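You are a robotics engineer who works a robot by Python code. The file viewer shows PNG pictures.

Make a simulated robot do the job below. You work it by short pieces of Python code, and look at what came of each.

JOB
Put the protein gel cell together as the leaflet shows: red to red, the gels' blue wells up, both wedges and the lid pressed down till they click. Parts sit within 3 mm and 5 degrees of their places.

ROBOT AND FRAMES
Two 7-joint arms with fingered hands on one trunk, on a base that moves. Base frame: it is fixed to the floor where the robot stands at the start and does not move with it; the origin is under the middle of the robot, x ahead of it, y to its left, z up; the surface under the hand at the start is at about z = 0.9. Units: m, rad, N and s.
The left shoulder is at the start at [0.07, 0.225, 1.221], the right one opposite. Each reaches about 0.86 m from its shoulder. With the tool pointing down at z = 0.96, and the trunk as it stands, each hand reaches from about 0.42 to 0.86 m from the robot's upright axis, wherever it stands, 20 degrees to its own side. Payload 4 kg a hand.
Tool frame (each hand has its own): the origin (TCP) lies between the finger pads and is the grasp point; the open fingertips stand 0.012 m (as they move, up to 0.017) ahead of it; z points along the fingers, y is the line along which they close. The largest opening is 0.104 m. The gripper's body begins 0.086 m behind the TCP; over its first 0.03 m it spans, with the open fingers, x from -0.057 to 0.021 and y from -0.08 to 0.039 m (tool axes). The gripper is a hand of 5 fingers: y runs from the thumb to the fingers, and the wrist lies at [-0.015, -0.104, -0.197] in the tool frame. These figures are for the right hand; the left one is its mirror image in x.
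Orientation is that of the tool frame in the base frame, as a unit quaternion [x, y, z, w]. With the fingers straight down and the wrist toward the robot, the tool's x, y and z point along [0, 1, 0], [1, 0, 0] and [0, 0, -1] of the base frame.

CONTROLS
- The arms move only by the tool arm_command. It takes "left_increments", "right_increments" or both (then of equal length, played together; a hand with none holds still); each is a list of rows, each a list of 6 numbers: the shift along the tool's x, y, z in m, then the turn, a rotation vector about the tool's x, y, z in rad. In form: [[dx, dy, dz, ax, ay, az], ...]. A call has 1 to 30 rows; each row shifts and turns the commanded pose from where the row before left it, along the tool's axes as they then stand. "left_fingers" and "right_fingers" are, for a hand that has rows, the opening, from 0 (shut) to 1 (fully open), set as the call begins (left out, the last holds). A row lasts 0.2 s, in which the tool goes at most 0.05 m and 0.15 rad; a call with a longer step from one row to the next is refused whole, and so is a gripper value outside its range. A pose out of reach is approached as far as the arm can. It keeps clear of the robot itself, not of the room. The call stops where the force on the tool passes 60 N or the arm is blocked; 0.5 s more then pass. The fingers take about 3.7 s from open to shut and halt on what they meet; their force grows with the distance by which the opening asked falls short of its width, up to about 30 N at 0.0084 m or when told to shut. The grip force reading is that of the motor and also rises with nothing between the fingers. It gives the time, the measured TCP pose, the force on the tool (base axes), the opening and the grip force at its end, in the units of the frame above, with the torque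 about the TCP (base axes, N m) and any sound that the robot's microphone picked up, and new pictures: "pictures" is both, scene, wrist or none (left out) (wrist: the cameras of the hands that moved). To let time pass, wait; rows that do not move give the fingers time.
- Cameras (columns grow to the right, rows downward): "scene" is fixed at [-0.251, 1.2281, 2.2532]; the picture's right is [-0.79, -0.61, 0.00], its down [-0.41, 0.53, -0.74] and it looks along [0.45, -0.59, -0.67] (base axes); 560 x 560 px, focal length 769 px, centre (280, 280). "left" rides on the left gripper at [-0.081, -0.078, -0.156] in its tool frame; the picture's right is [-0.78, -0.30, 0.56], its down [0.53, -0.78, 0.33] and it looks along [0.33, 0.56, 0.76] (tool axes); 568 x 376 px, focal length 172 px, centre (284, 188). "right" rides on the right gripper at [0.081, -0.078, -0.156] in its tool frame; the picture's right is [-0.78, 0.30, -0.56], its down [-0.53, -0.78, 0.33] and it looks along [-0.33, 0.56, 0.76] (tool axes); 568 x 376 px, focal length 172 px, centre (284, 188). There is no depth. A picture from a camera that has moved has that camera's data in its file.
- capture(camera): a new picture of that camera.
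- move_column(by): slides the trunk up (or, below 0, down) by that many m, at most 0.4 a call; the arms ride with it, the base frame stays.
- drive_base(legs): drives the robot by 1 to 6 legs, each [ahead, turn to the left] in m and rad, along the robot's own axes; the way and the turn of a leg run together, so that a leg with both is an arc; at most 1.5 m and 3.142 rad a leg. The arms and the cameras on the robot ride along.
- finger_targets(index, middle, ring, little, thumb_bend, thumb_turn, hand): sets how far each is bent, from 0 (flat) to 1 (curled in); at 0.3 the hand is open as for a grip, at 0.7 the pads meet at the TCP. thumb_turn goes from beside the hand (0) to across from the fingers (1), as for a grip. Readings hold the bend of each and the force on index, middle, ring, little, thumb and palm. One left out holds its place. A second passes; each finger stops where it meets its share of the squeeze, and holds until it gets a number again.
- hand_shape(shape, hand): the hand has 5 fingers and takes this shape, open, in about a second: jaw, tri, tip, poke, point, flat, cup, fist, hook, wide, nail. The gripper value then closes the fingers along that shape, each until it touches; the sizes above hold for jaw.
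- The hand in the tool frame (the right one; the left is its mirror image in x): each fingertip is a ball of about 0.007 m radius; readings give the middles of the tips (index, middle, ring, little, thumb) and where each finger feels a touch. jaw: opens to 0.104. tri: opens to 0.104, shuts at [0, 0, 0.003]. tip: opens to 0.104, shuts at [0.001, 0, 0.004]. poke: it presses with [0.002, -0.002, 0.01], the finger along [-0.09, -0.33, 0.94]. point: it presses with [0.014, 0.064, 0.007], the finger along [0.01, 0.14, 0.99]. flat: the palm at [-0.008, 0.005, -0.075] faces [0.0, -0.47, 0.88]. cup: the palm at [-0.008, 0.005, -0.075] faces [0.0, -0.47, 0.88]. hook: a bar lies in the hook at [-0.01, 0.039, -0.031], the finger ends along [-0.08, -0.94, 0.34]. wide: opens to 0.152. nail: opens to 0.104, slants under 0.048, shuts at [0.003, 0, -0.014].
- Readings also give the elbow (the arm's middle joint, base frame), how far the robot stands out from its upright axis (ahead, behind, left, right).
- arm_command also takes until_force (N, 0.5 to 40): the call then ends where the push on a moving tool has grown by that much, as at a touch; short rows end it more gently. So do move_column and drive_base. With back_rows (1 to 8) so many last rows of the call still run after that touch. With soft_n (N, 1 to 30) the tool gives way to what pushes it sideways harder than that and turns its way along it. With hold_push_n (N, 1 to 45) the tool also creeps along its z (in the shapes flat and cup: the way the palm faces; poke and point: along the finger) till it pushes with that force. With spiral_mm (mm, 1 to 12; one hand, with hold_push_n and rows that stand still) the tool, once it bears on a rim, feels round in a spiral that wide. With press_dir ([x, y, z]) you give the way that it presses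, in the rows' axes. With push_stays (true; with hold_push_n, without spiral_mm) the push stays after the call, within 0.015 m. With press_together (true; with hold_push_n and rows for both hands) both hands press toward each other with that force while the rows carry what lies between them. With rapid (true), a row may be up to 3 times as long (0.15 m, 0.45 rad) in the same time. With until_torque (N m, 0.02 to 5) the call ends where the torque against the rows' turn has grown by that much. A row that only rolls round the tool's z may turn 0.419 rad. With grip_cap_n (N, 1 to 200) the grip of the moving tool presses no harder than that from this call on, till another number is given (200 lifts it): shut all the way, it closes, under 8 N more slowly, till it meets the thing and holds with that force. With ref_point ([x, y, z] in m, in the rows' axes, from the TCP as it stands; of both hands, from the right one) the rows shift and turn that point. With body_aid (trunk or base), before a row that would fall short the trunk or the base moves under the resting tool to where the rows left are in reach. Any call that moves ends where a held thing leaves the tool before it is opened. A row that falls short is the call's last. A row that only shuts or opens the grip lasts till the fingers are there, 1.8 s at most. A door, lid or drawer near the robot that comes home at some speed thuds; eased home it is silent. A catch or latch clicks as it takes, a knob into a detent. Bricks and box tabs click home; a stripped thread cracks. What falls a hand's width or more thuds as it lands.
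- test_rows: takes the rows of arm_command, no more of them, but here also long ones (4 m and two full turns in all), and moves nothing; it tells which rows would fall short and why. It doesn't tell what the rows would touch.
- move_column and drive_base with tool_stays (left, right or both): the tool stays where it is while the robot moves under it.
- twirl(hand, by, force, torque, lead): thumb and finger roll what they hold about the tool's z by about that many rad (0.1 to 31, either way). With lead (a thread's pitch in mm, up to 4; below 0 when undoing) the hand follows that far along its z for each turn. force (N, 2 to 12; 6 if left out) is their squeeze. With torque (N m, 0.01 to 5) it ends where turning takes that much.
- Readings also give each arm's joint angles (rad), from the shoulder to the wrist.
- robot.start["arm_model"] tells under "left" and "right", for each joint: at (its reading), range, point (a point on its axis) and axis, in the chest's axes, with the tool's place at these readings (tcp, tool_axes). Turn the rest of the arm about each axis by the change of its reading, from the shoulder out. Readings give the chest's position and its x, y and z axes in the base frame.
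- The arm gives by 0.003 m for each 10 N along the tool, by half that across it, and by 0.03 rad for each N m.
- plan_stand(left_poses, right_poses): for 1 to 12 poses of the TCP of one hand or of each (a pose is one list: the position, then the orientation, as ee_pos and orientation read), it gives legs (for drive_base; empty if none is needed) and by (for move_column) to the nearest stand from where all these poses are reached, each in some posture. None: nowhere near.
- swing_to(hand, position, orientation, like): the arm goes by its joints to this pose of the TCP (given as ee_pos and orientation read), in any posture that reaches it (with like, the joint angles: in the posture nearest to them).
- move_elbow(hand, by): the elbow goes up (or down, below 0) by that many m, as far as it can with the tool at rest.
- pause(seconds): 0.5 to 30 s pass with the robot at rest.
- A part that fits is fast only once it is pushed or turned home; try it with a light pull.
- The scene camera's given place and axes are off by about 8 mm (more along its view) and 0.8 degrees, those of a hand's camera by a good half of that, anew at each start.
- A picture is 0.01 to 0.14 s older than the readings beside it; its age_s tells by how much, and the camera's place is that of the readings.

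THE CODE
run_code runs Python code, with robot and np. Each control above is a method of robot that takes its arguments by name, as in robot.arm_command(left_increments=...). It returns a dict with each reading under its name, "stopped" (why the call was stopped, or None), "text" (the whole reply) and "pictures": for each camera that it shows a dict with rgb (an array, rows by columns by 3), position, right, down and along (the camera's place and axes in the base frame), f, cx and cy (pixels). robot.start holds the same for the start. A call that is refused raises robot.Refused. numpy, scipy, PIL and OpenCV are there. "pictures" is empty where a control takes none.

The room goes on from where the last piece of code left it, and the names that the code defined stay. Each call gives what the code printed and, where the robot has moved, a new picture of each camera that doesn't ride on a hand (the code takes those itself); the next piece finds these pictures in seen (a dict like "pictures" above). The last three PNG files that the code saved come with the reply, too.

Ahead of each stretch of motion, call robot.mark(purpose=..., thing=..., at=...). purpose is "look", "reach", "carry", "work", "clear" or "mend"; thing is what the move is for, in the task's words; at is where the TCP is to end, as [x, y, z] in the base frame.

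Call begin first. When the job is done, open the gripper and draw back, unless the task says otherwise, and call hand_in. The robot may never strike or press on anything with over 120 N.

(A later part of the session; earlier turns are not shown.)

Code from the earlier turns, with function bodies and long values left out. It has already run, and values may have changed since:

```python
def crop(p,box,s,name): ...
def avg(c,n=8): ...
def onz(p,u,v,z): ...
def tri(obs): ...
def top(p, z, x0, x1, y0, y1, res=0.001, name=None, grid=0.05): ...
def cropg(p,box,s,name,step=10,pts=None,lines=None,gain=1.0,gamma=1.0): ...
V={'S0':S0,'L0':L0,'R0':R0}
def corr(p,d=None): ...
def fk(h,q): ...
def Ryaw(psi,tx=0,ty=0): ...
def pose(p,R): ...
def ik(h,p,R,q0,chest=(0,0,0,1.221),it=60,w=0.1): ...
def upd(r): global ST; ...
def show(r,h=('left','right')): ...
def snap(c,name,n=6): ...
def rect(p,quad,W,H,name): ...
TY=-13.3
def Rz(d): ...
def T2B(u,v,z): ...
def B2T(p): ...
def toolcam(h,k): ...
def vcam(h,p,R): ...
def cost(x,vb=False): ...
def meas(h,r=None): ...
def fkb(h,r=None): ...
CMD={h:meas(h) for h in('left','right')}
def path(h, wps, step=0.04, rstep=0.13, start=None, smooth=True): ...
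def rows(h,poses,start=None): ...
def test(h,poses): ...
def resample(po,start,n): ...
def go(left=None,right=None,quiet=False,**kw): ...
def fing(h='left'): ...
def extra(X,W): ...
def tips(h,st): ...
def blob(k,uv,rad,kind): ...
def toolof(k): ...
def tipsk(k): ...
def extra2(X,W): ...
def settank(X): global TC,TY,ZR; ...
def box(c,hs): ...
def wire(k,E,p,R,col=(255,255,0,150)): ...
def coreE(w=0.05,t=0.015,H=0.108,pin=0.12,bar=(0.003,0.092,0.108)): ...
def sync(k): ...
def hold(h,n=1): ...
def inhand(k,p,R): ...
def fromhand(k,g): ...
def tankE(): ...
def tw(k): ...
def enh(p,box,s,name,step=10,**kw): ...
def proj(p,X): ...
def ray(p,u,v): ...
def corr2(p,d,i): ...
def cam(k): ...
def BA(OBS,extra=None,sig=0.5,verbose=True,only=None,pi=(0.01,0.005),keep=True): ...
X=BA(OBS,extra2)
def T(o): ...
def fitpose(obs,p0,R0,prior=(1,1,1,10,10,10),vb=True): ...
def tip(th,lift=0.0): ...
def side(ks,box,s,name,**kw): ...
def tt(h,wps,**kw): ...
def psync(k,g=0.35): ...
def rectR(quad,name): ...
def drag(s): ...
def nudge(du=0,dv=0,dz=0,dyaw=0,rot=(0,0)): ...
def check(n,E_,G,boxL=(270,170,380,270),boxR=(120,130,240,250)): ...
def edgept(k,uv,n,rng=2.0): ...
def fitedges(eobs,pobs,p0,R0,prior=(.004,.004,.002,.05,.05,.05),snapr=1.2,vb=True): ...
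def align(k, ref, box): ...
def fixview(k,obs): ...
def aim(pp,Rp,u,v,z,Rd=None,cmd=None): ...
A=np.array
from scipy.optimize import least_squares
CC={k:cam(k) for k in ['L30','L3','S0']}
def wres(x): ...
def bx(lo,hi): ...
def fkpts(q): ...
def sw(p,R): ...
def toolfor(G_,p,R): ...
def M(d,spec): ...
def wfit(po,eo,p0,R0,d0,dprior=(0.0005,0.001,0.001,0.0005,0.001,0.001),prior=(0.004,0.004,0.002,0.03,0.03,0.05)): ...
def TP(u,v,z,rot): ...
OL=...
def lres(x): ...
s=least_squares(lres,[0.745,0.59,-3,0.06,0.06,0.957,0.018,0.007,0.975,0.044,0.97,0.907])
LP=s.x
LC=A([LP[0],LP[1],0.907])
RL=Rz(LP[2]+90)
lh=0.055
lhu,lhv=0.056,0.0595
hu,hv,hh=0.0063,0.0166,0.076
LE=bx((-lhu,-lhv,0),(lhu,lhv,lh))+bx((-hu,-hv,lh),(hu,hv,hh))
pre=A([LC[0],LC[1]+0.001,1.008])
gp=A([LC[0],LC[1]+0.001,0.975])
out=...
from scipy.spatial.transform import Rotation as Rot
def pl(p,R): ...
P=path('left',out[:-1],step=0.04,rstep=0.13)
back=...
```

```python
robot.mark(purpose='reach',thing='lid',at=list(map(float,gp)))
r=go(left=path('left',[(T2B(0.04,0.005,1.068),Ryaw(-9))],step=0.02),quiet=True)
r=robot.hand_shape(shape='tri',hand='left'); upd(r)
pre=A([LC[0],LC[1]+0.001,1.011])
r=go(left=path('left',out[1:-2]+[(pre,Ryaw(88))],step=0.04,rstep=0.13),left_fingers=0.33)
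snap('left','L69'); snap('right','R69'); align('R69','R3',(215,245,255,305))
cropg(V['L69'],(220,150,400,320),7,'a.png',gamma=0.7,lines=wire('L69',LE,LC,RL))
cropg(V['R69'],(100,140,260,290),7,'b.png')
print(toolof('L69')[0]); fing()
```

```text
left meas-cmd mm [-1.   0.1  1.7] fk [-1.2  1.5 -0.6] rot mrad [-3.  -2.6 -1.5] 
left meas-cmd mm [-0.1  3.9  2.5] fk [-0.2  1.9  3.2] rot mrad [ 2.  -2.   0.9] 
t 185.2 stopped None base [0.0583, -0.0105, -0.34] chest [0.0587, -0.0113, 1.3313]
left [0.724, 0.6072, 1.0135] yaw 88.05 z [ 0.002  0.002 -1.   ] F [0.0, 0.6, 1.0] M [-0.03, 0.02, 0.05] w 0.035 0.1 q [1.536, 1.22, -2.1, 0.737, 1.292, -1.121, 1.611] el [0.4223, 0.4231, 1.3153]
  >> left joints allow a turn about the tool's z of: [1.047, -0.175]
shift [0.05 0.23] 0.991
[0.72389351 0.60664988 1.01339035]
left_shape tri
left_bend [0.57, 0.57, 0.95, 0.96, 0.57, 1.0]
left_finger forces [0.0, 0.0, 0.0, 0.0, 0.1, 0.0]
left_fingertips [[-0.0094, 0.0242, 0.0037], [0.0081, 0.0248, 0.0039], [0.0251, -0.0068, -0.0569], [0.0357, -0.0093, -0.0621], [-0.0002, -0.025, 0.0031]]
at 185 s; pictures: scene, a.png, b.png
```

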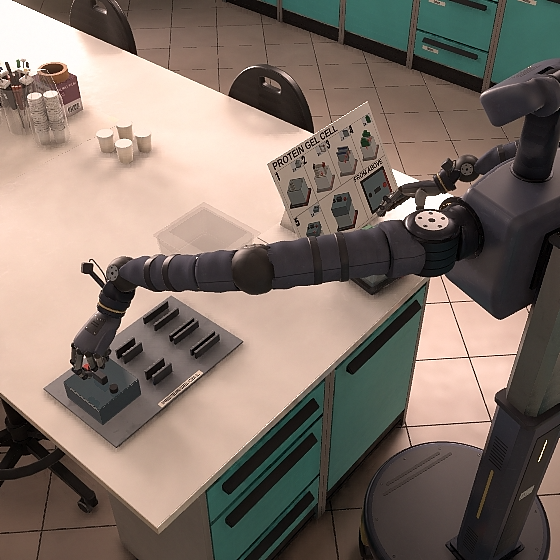

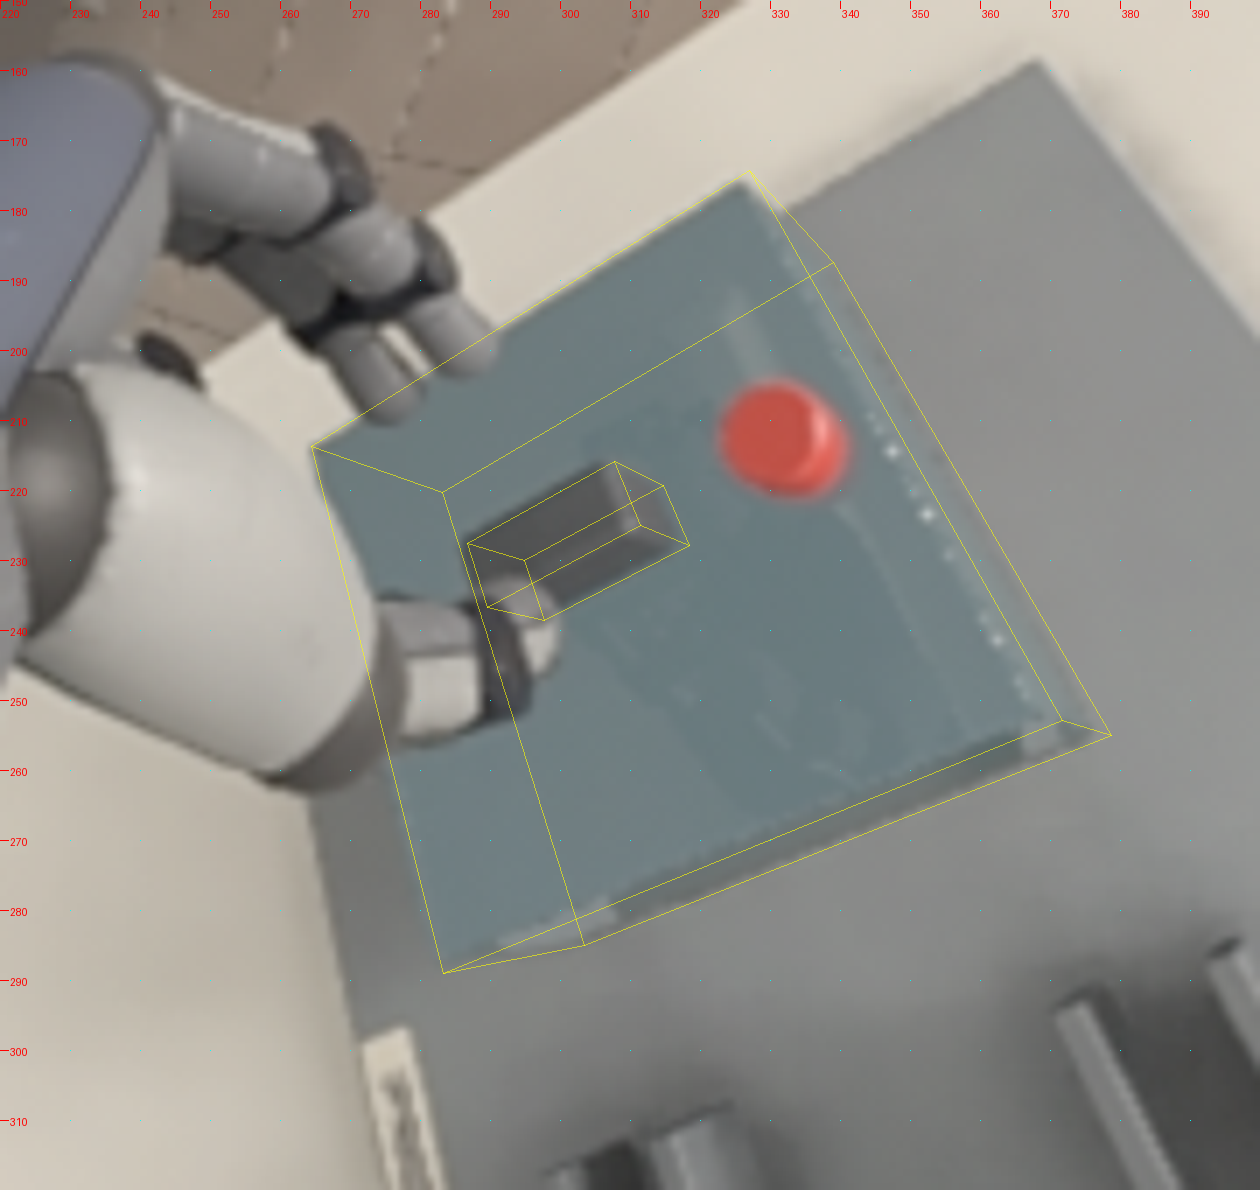

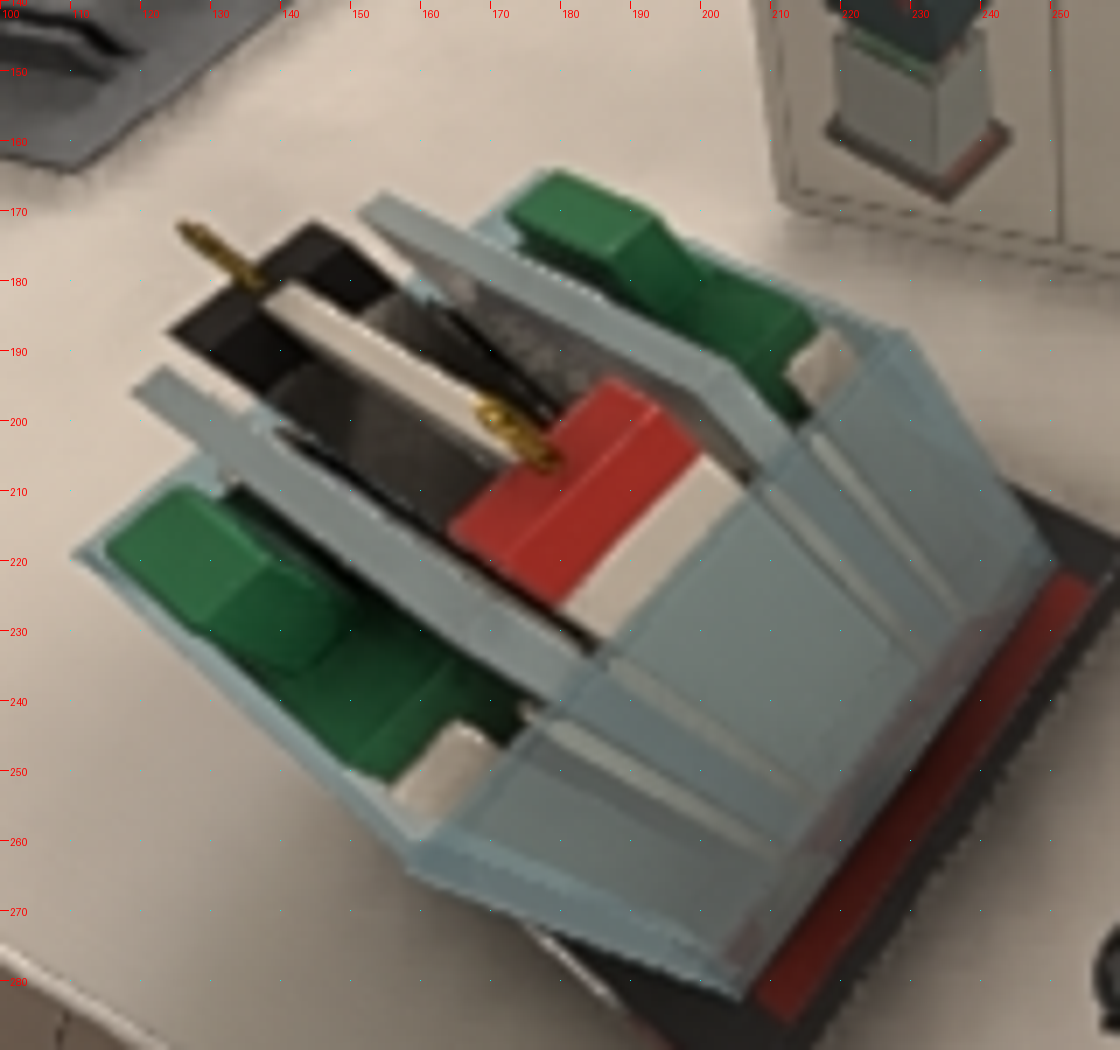

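```python
OL+=[('L69','T',1,1,(326.3,175.3)),('L69','T',-1,1,(264.3,213.7)),('L69','T',-1,-1,(283,288.7)),('L69','T',1,-1,(369.5,253)),('L69','H',1,1,(306.3,215.7)),('L69','H',1,-1,(309.8,225.7)),('L69','H',-1,1,(286,227.3)),('L69','P',1,0,(329.5,211.7))]
CC['L69']=cam('L69')
s=least_squares(lres,LP); LP=s.x; print(np.round(LP,4),np.round(s.fun[-16:],1))
LC=A([LP[0]-0.0005,LP[1],0.907]); RL=Rz(LP[2]+90)
tg=A([LC[0],LC[1]-0.0005,0.975])
r=go(left=path('left',[(tg+A([0,0,0.02]),Ryaw(88)),(tg,Ryaw(88))],step=0.011))
snap('left','L70')
cropg(V['L70'],(220,140,400,310),7,'a.png',gamma=0.7,lines=wire('L70',LE,LC,RL))
print(toolof('L70')[0], inhand('L70',LC+A([0,0,hh]),RL)[0]); fing()
```

```text
[ 0.7236  0.6024 -2.8565  0.0589  0.0555  0.9624  0.0163  0.0065  0.9834
  0.0432  0.9739  0.9097] [ 0.2 -0.4  0.2  0.3  0.1 -0.1  0.9 -0.1  0.8  0.3  1.1 -0.2  0.4  0.2
  1.3  0.4]
left meas-cmd mm [1.3 0.7 2. ] fk [1.3 2.6 2.8] rot mrad [ 4.  -2.1  0.9] 
t 186.4 stopped None base [0.0583, -0.0105, -0.34] chest [0.0592, -0.0088, 1.331]
left [0.7244, 0.6026, 0.977] yaw 88.05 z [ 0.002  0.004 -1.   ] F [0.9, 0.3, -0.3] M [-0.03, 0.04, 0.05] w 0.035 0.0 q [1.41, 1.168, -2.079, 0.668, 1.346, -1.049, 1.632] el [0.4336, 0.4122, 1.2993]
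  >> left joints allow a turn about the tool's z of: [0.873, -0.175]
[0.72344593 0.60423832 0.97745546] [ 0.00026942 -0.00182995 -0.00555476]
left_shape tri
left_bend [0.57, 0.57, 0.95, 0.96, 0.57, 1.0]
left_finger forces [0.0, 0.1, 0.1, 0.0, 0.1, 0.0]
left_fingertips [[-0.0094, 0.0242, 0.0037], [0.0081, 0.0248, 0.0039], [0.0251, -0.0068, -0.0569], [0.0357, -0.0093, -0.0621], [-0.0002, -0.025, 0.0031]]
at 186 s; pictures: scene, a.png
```

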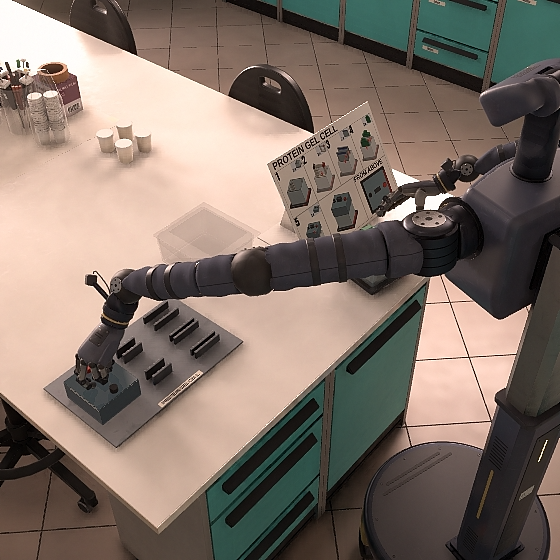

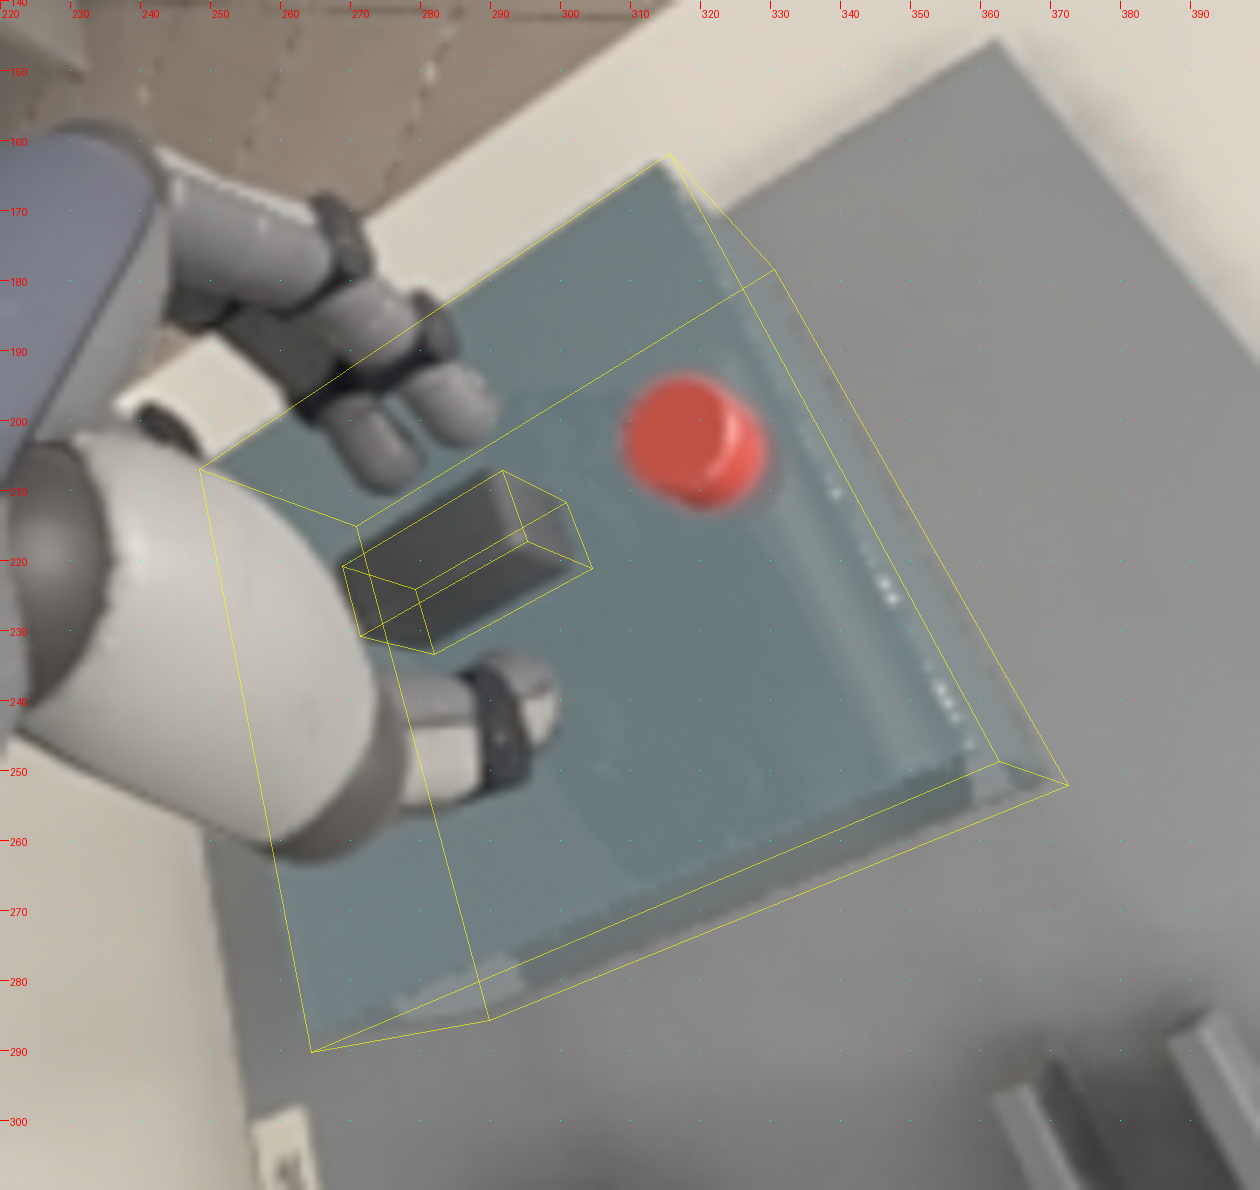

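```python
p,R=CMD['left']
r=go(left=[(p+A([-0.0013,0.0003,-0.0016]),R)],left_fingers=0.22,quiet=True)
r=go(left=hold('left',1),left_fingers=0,grip_cap_n=16); fing()
lh=0.0535; lhu,lhv=0.0553,0.0585; hu,hv,hh=0.0065,0.016,0.0745
LE=bx((-lhu,-lhv,0),(lhu,lhv,lh))+bx((-hu,-hv,lh),(hu,hv,hh)); LC=A([0.7225,0.6026,0.909])
snap('left','L71'); g=inhand('L71',LC,RL); print(g[0])
cropg(V['L71'],(220,140,400,310),7,'a.png',gamma=0.7,lines=wire('L71',LE,LC,RL))
```

```text
left meas-cmd mm [1.  2.9 1.6] fk [0.9 2.4 1.8] rot mrad [ 4.  -2.1  0.9] 
left meas-cmd mm [1.1 3.  1.5] fk [1.1 2.3 1.7] rot mrad [ 4.  -2.1  0.9] 
t 188.8 stopped None base [0.0583, -0.0105, -0.34] chest [0.0592, -0.0088, 1.331]
left [0.7229, 0.6052, 0.9749] yaw 88.05 z [ 0.002  0.004 -1.   ] F [0.1, -0.9, -0.4] M [0.01, 0.03, 0.0] w 0.0123 16.7 q [1.405, 1.171, -2.08, 0.675, 1.344, -1.044, 1.639] el [0.4327, 0.4085, 1.2984]
  >> left joints allow a turn about the tool's z of: [0.873, -0.175]
left_shape tri
left_bend [0.67, 0.67, 0.99, 1.0, 0.64, 1.0]
left_finger forces [7.2, 6.8, 0.1, 0.0, 14.1, 0.0]
left_fingertips [[-0.009, 0.0113, 0.0047], [0.0099, 0.0116, 0.0027], [0.0243, -0.0072, -0.0618], [0.0368, -0.0067, -0.0658], [0.0005, -0.0142, 0.0019]]
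left_touch [[-0.0093, 0.007, 0.0038], [0.0107, 0.0071, 0.0028], None, None, [-0.0007, -0.0088, 0.0025]]
[ 0.00042047 -0.00282945  0.06533711]
at 189 s; pictures: scene, a.png
```

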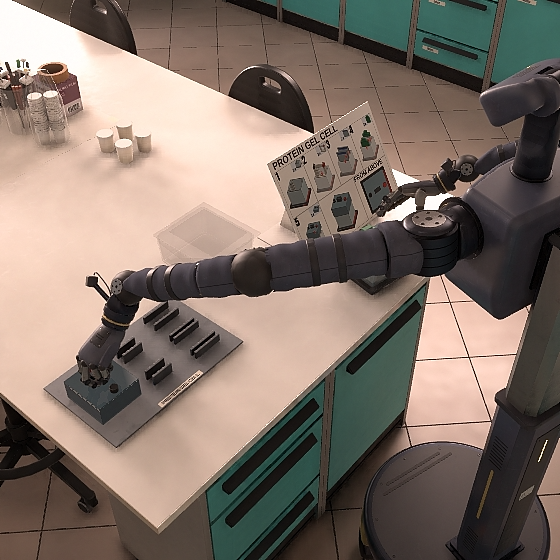

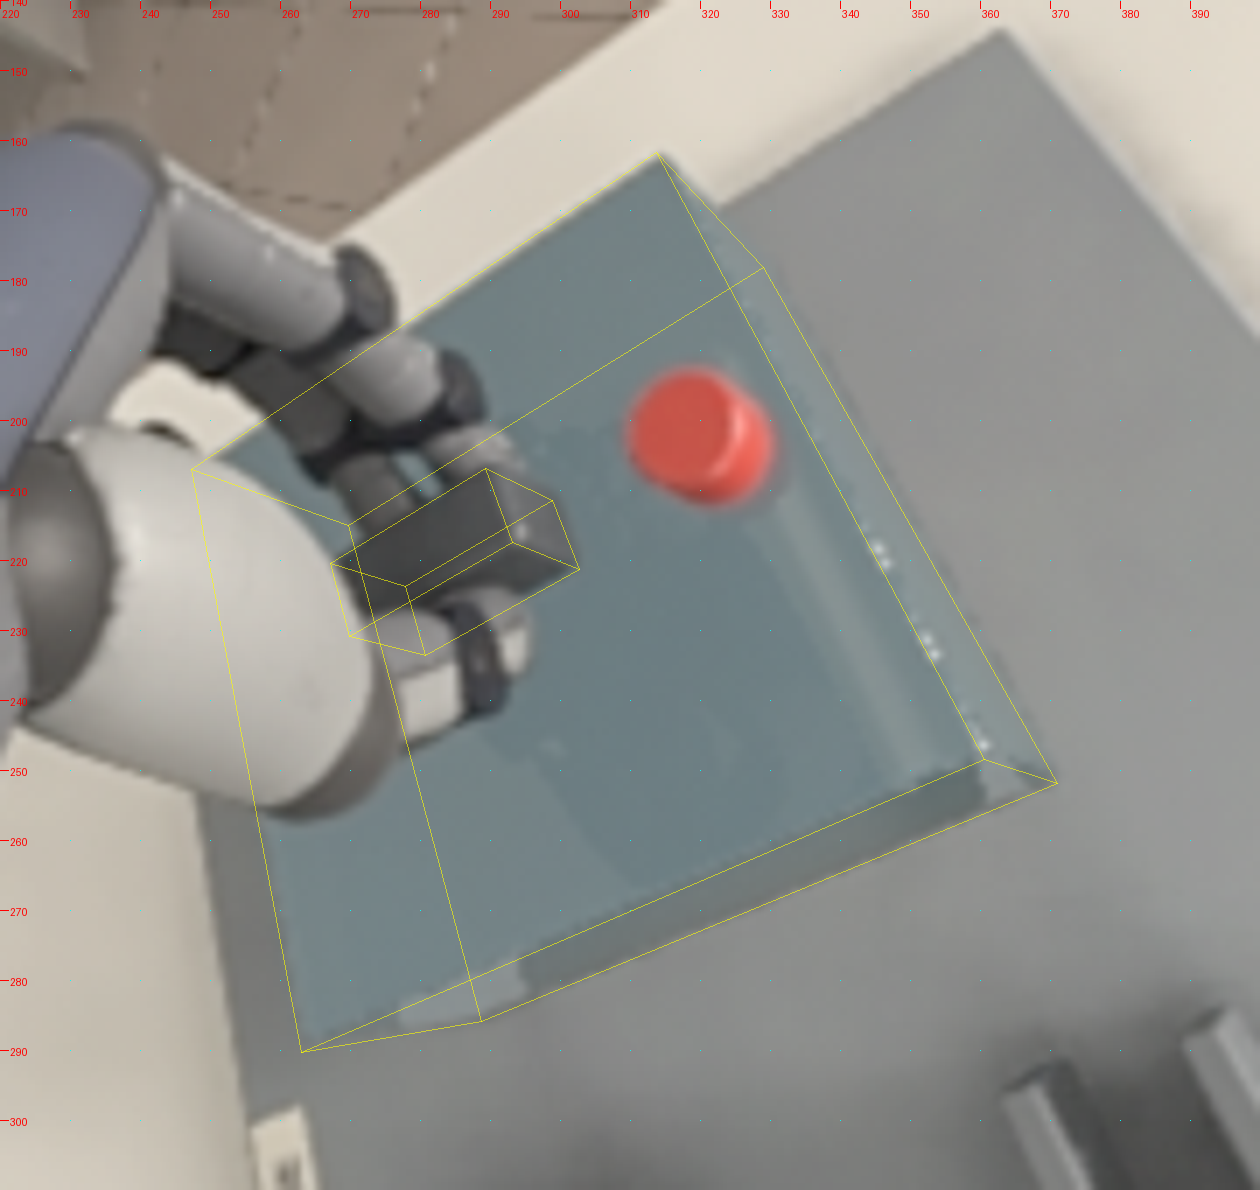

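```python
robot.mark(purpose='carry',thing='lid',at=list(map(float,T2B(0.001,0,1.06))))
p,R=CMD['left']
r=go(left=path('left',[(p+A([0,-0.004,0.042]),R)],step=0.009))
snap('left','L72'); p0,R0=fromhand('L72',g)
cropg(V['L72'],(220,140,400,310),7,'a.png',gamma=0.7,lines=wire('L72',LE,p0,R0)); fing()
```

```text
left meas-cmd mm [-1.7  1.5  1.9] fk [-1.2  2.6  1.9] rot mrad [ 4.  -2.1  0.9] 
t 190.2 stopped None base [0.0583, -0.0105, -0.34] chest [0.059, -0.0087, 1.331]
left [0.7201, 0.5997, 1.0173] yaw 88.05 z [ 0.002  0.004 -1.   ] F [0.3, 0.0, -0.4] M [0.03, -0.02, 0.0] w 0.0117 15.9 q [1.548, 1.253, -2.061, 0.81, 1.23, -1.159, 1.648] el [0.4158, 0.4281, 1.3194]
  >> left joints allow a turn about the tool's z of: [1.047, -0.349]
left_shape tri
left_bend [0.67, 0.67, 1.0, 1.0, 0.64, 1.0]
left_finger forces [7.4, 6.9, 0.0, 0.0, 14.2, 0.0]
left_fingertips [[-0.009, 0.0113, 0.0047], [0.008, 0.012, 0.0043], [0.0251, -0.004, -0.0666], [0.0377, -0.0063, -0.07], [0.0005, -0.0142, 0.0019]]
left_touch [[-0.0091, 0.0062, 0.0042], [0.009, 0.0072, 0.0033], None, None, [-0.0001, -0.0085, 0.0022]]
at 190 s; pictures: scene, a.png
```

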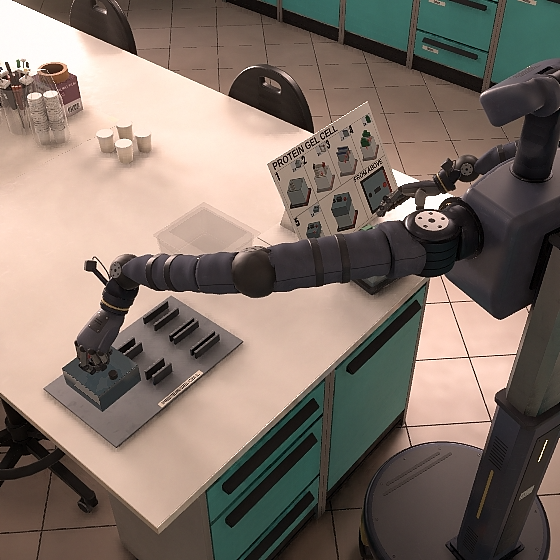

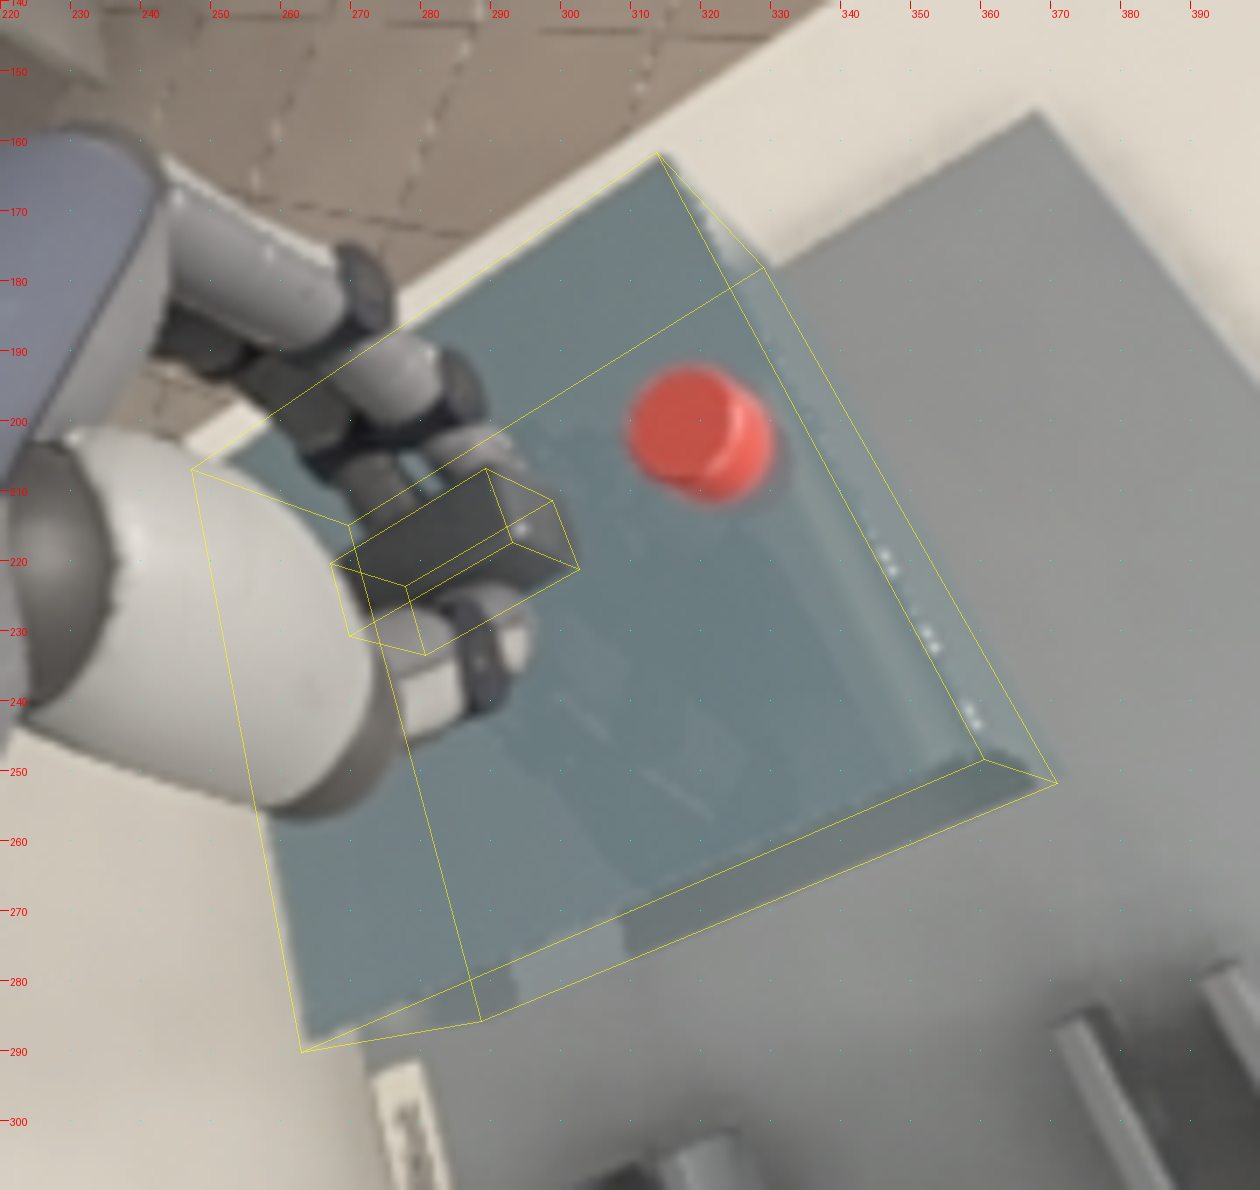

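```python
GL=(g[0]+A([-0.0007,0.001,0]),g[1])
pt,Rt=toolfor(GL,T2B(0,0,1.042),Rz(TY)); print(B2T(pt),Rt)
back=[(A([0.70,0.50,1.025]),Ryaw(64)),(A([0.65,0.32,1.028]),Ryaw(24)),(A([0.605,0.19,1.042]),Ryaw(3)),(T2B(0.045,0.22,1.09),Ryaw(-5)),(T2B(0.028,0.14,1.13),Ryaw(-6)),(T2B(0.008,0.06,1.136),Ryaw(-9)),(pt+Rz(TY)@A([0,0.004,0.022]),Rt),(pt,Rt)]
for st in (0.026,0.028,0.03,0.032):
    P=path('left',back,step=st,rstep=0.12)
    if len(P)<=30: break
print(st,len(P)); print([np.round(B2T(p),3).tolist() for p,R in P[-9:]])
tt('left',P)
```

```text
[1.34390300e-03 2.37003921e-04 1.10734907e+00] [[ 2.24849057e-01  9.74365480e-01  7.40359237e-03]
 [ 9.74393160e-01 -2.24849744e-01 -7.50303458e-04]
 [ 9.33626058e-04  7.38271479e-03 -9.99972312e-01]]
0.028 29
[[0.04, 0.192, 1.106], [0.035, 0.169, 1.12], [0.029, 0.144, 1.129], [0.022, 0.117, 1.133], [0.015, 0.091, 1.135], [0.009, 0.064, 1.136], [0.005, 0.036, 1.135], [0.002, 0.009, 1.131], [0.001, 0.0, 1.107]]
every row is in reach
at 190 s; pictures: scene
```

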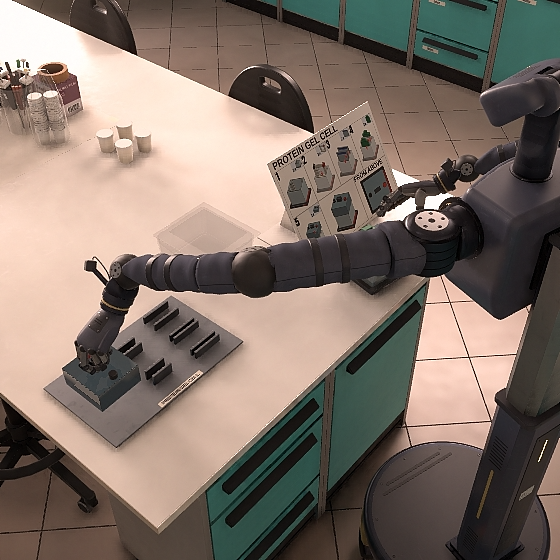

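```python
P=P[:-1]+[(pt+A([0,0.001,0.016]),Rt),(pt+A([0,0,0.008]),Rt)]
r=go(left=P)
snap('left','L73'); snap('right','R73'); snap('scene','S73'); align('R73','R3',(215,245,255,305))
p0,R0=fromhand('L73',GL); print(B2T(p0))
cropg(V['L73'],(230,140,410,310),7,'a.png',gamma=0.7,lines=wire('L73',LE,p0,R0)+tw('L73'))
cropg(V['R73'],(0,60,270,310),5,'b.png',gamma=0.8,lines=wire('R73',LE,p0,R0)+tw('R73')); fing()
```

```text
left meas-cmd mm [-1.5  0.2 -0. ] fk [-0.7  0.4 -0.4] rot mrad [ 2.6 -1.3  1.4] 
t 196.7 stopped None base [0.0583, -0.0105, -0.34] chest [0.0592, -0.0102, 1.3323]
left [0.4694, -0.1194, 1.1153] yaw -12.91 z [ 0.009  0.002 -1.   ] F [0.0, 0.7, -2.3] M [0.0, 0.02, -0.01] w 0.011 15.7 q [1.768, 0.391, -1.826, 2.257, 1.004, -1.595, 2.028] el [0.5279, 0.1758, 1.3906]
  >> left joints allow a turn about the tool's z of: [4.712, -1.222]
shift [0.02 0.84] 0.994
[5.58654393e-06 4.47243191e-04 1.04871829e+00]
left_shape tri
left_bend [0.67, 0.68, 1.0, 1.0, 0.64, 1.0]
left_finger forces [7.4, 7.5, 0.0, 0.1, 14.8, 0.0]
left_fingertips [[-0.009, 0.0113, 0.0047], [0.0092, 0.011, 0.0028], [0.0251, -0.004, -0.0666], [0.0377, -0.0063, -0.07], [0.0002, -0.015, 0.0028]]
left_touch [[-0.0091, 0.0066, 0.0035], [0.0086, 0.0063, 0.0029], None, None, [0.0003, -0.0106, 0.0039]]
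at 197 s; pictures: scene, a.png, b.png
```

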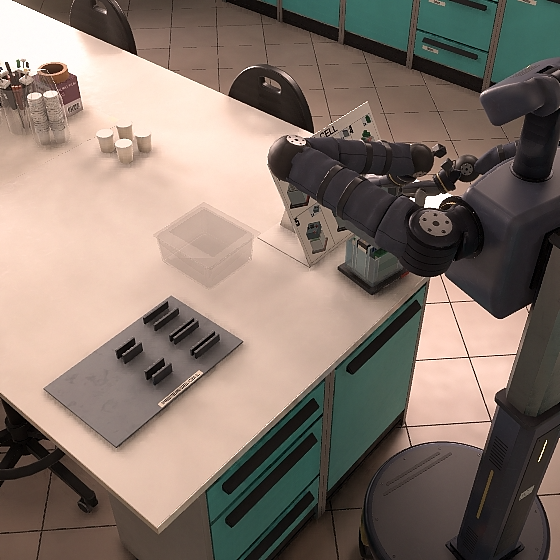

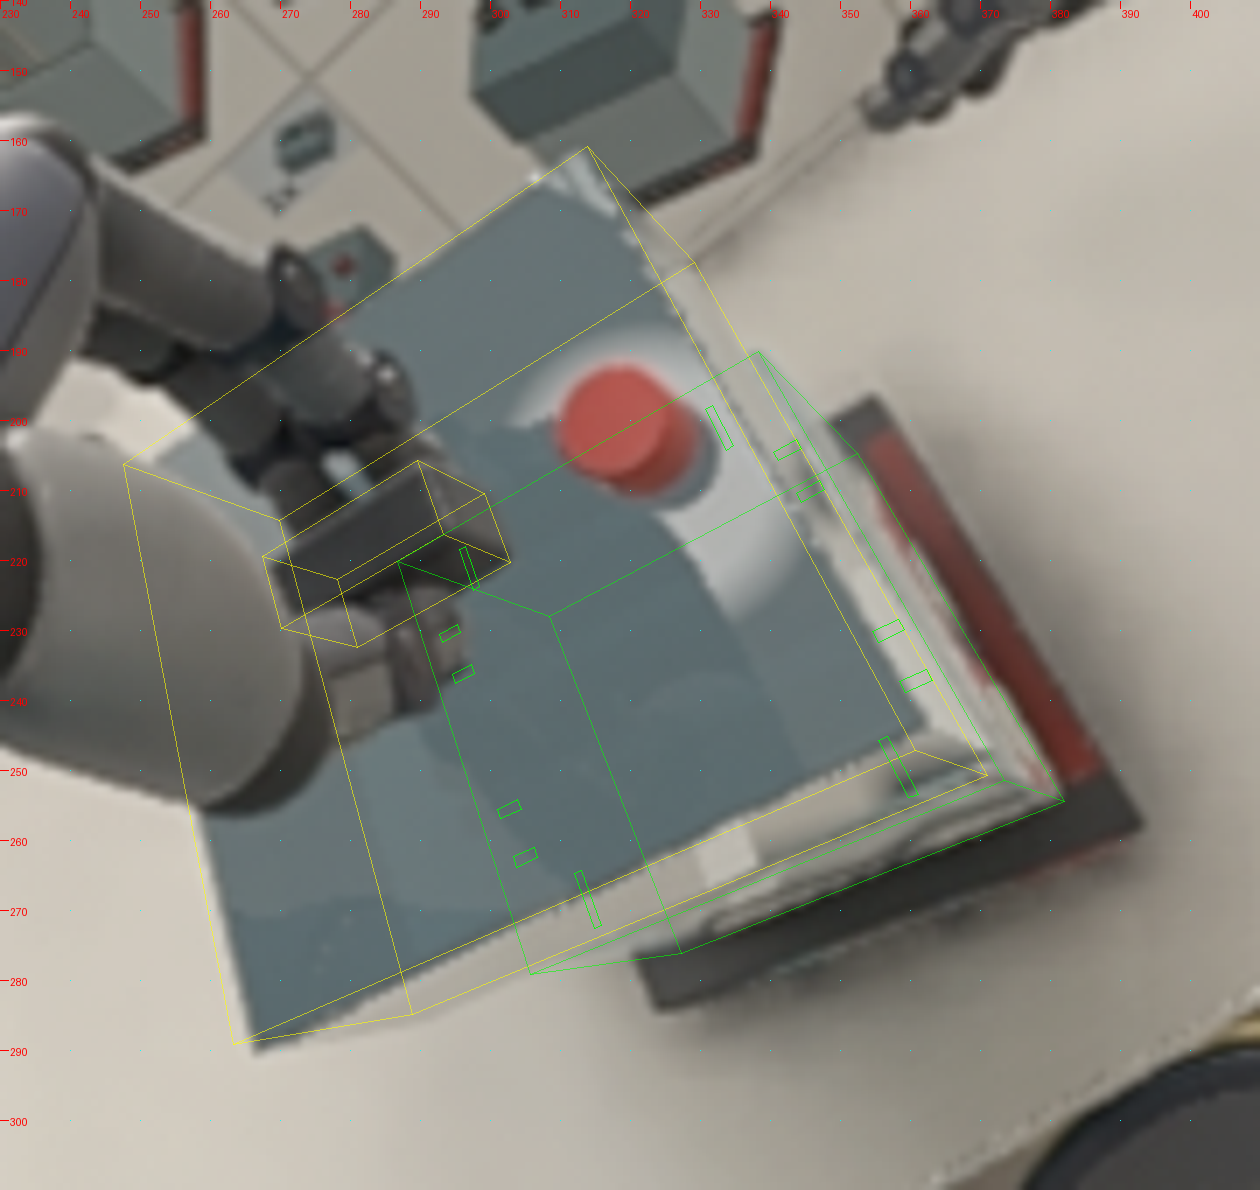

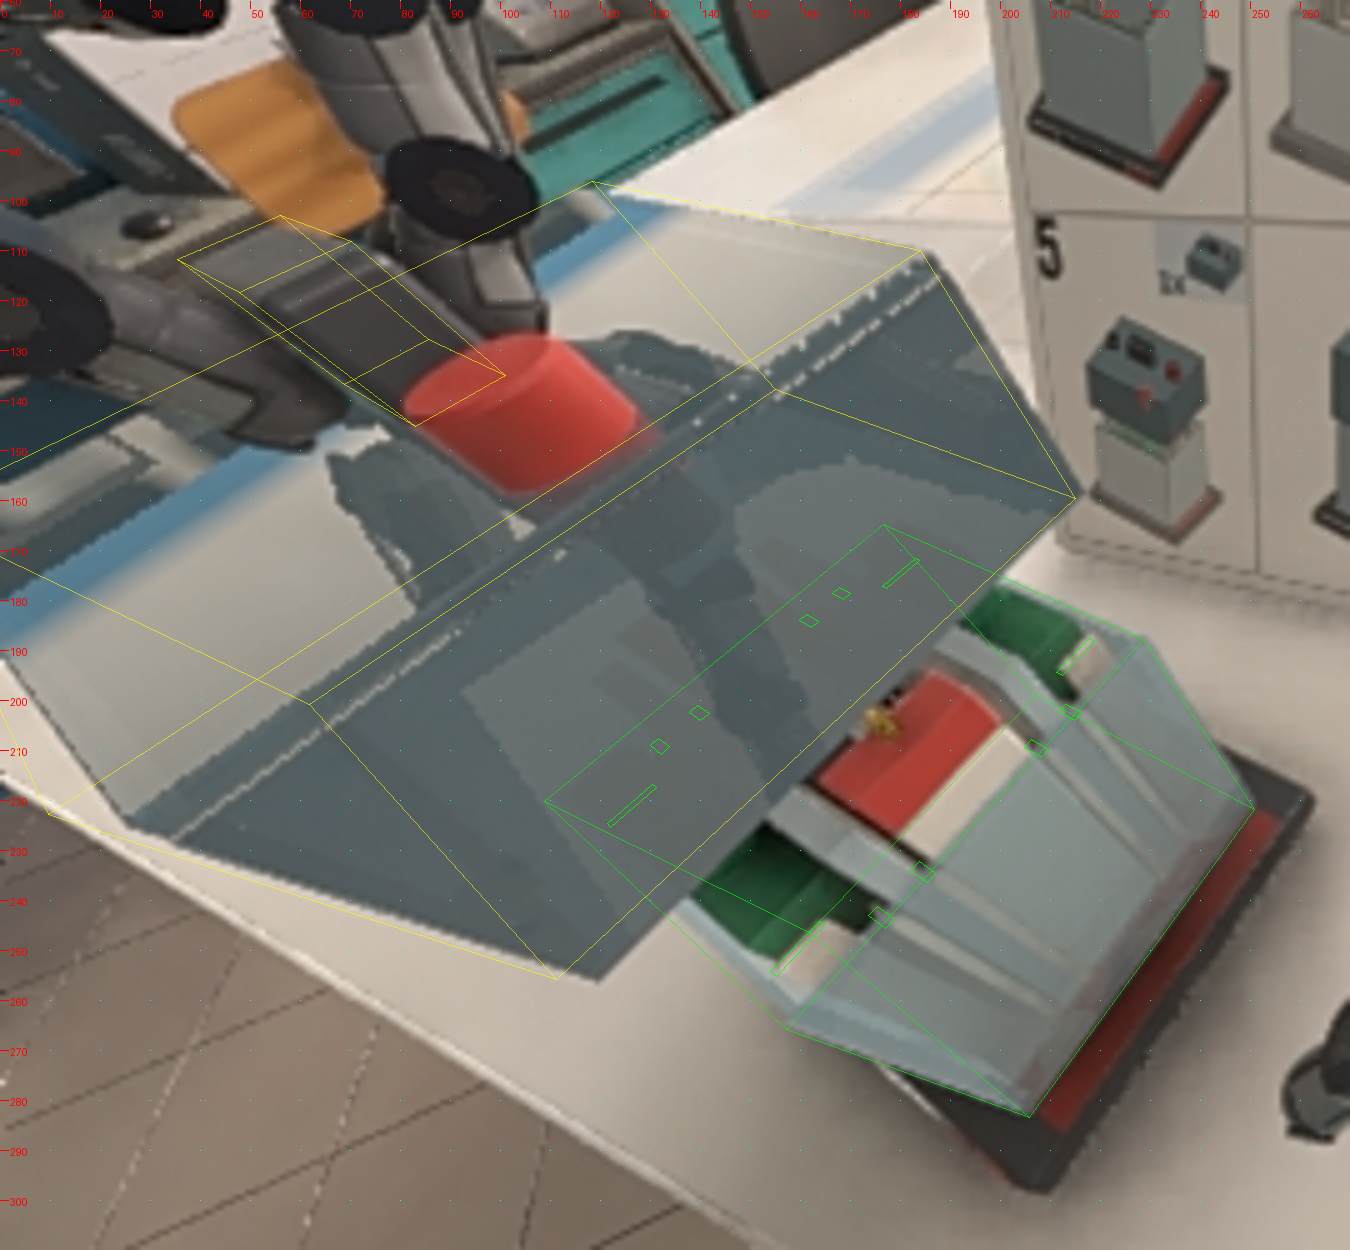

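```python
cropg(V['R73'],(0,170,140,270),9,'a.png',gamma=0.8)
cropg(V['R73'],(100,85,230,185),9,'b.png',gamma=0.8)
cropg(V['L73'],(250,150,400,300),8,'c.png',gamma=0.8,pts=[proj(cam('L73'),X[k]) for k in ('baseFR','baseNR','baseNL')])
for k in ('L62','L63','L52','L53'):
    print(k,[np.round(proj(cam(k),X[n]),1) for n in ('baseFR','baseNR','baseNL')])
```

```text
L62 [array([349., 184.]), array([380.8, 239.5]), array([316.1, 264. ])]
L63 [array([345., 182.]), array([377.4, 239.8]), array([310.4, 265.2])]
L52 [array([367.1, 214.2]), array([409.6, 285.5]), array([333.2, 307.3])]
L53 [array([362.5, 215.2]), array([406.1, 291.1]), array([325.1, 313.5])]
at 197 s; pictures: a.png, b.png, c.png
```

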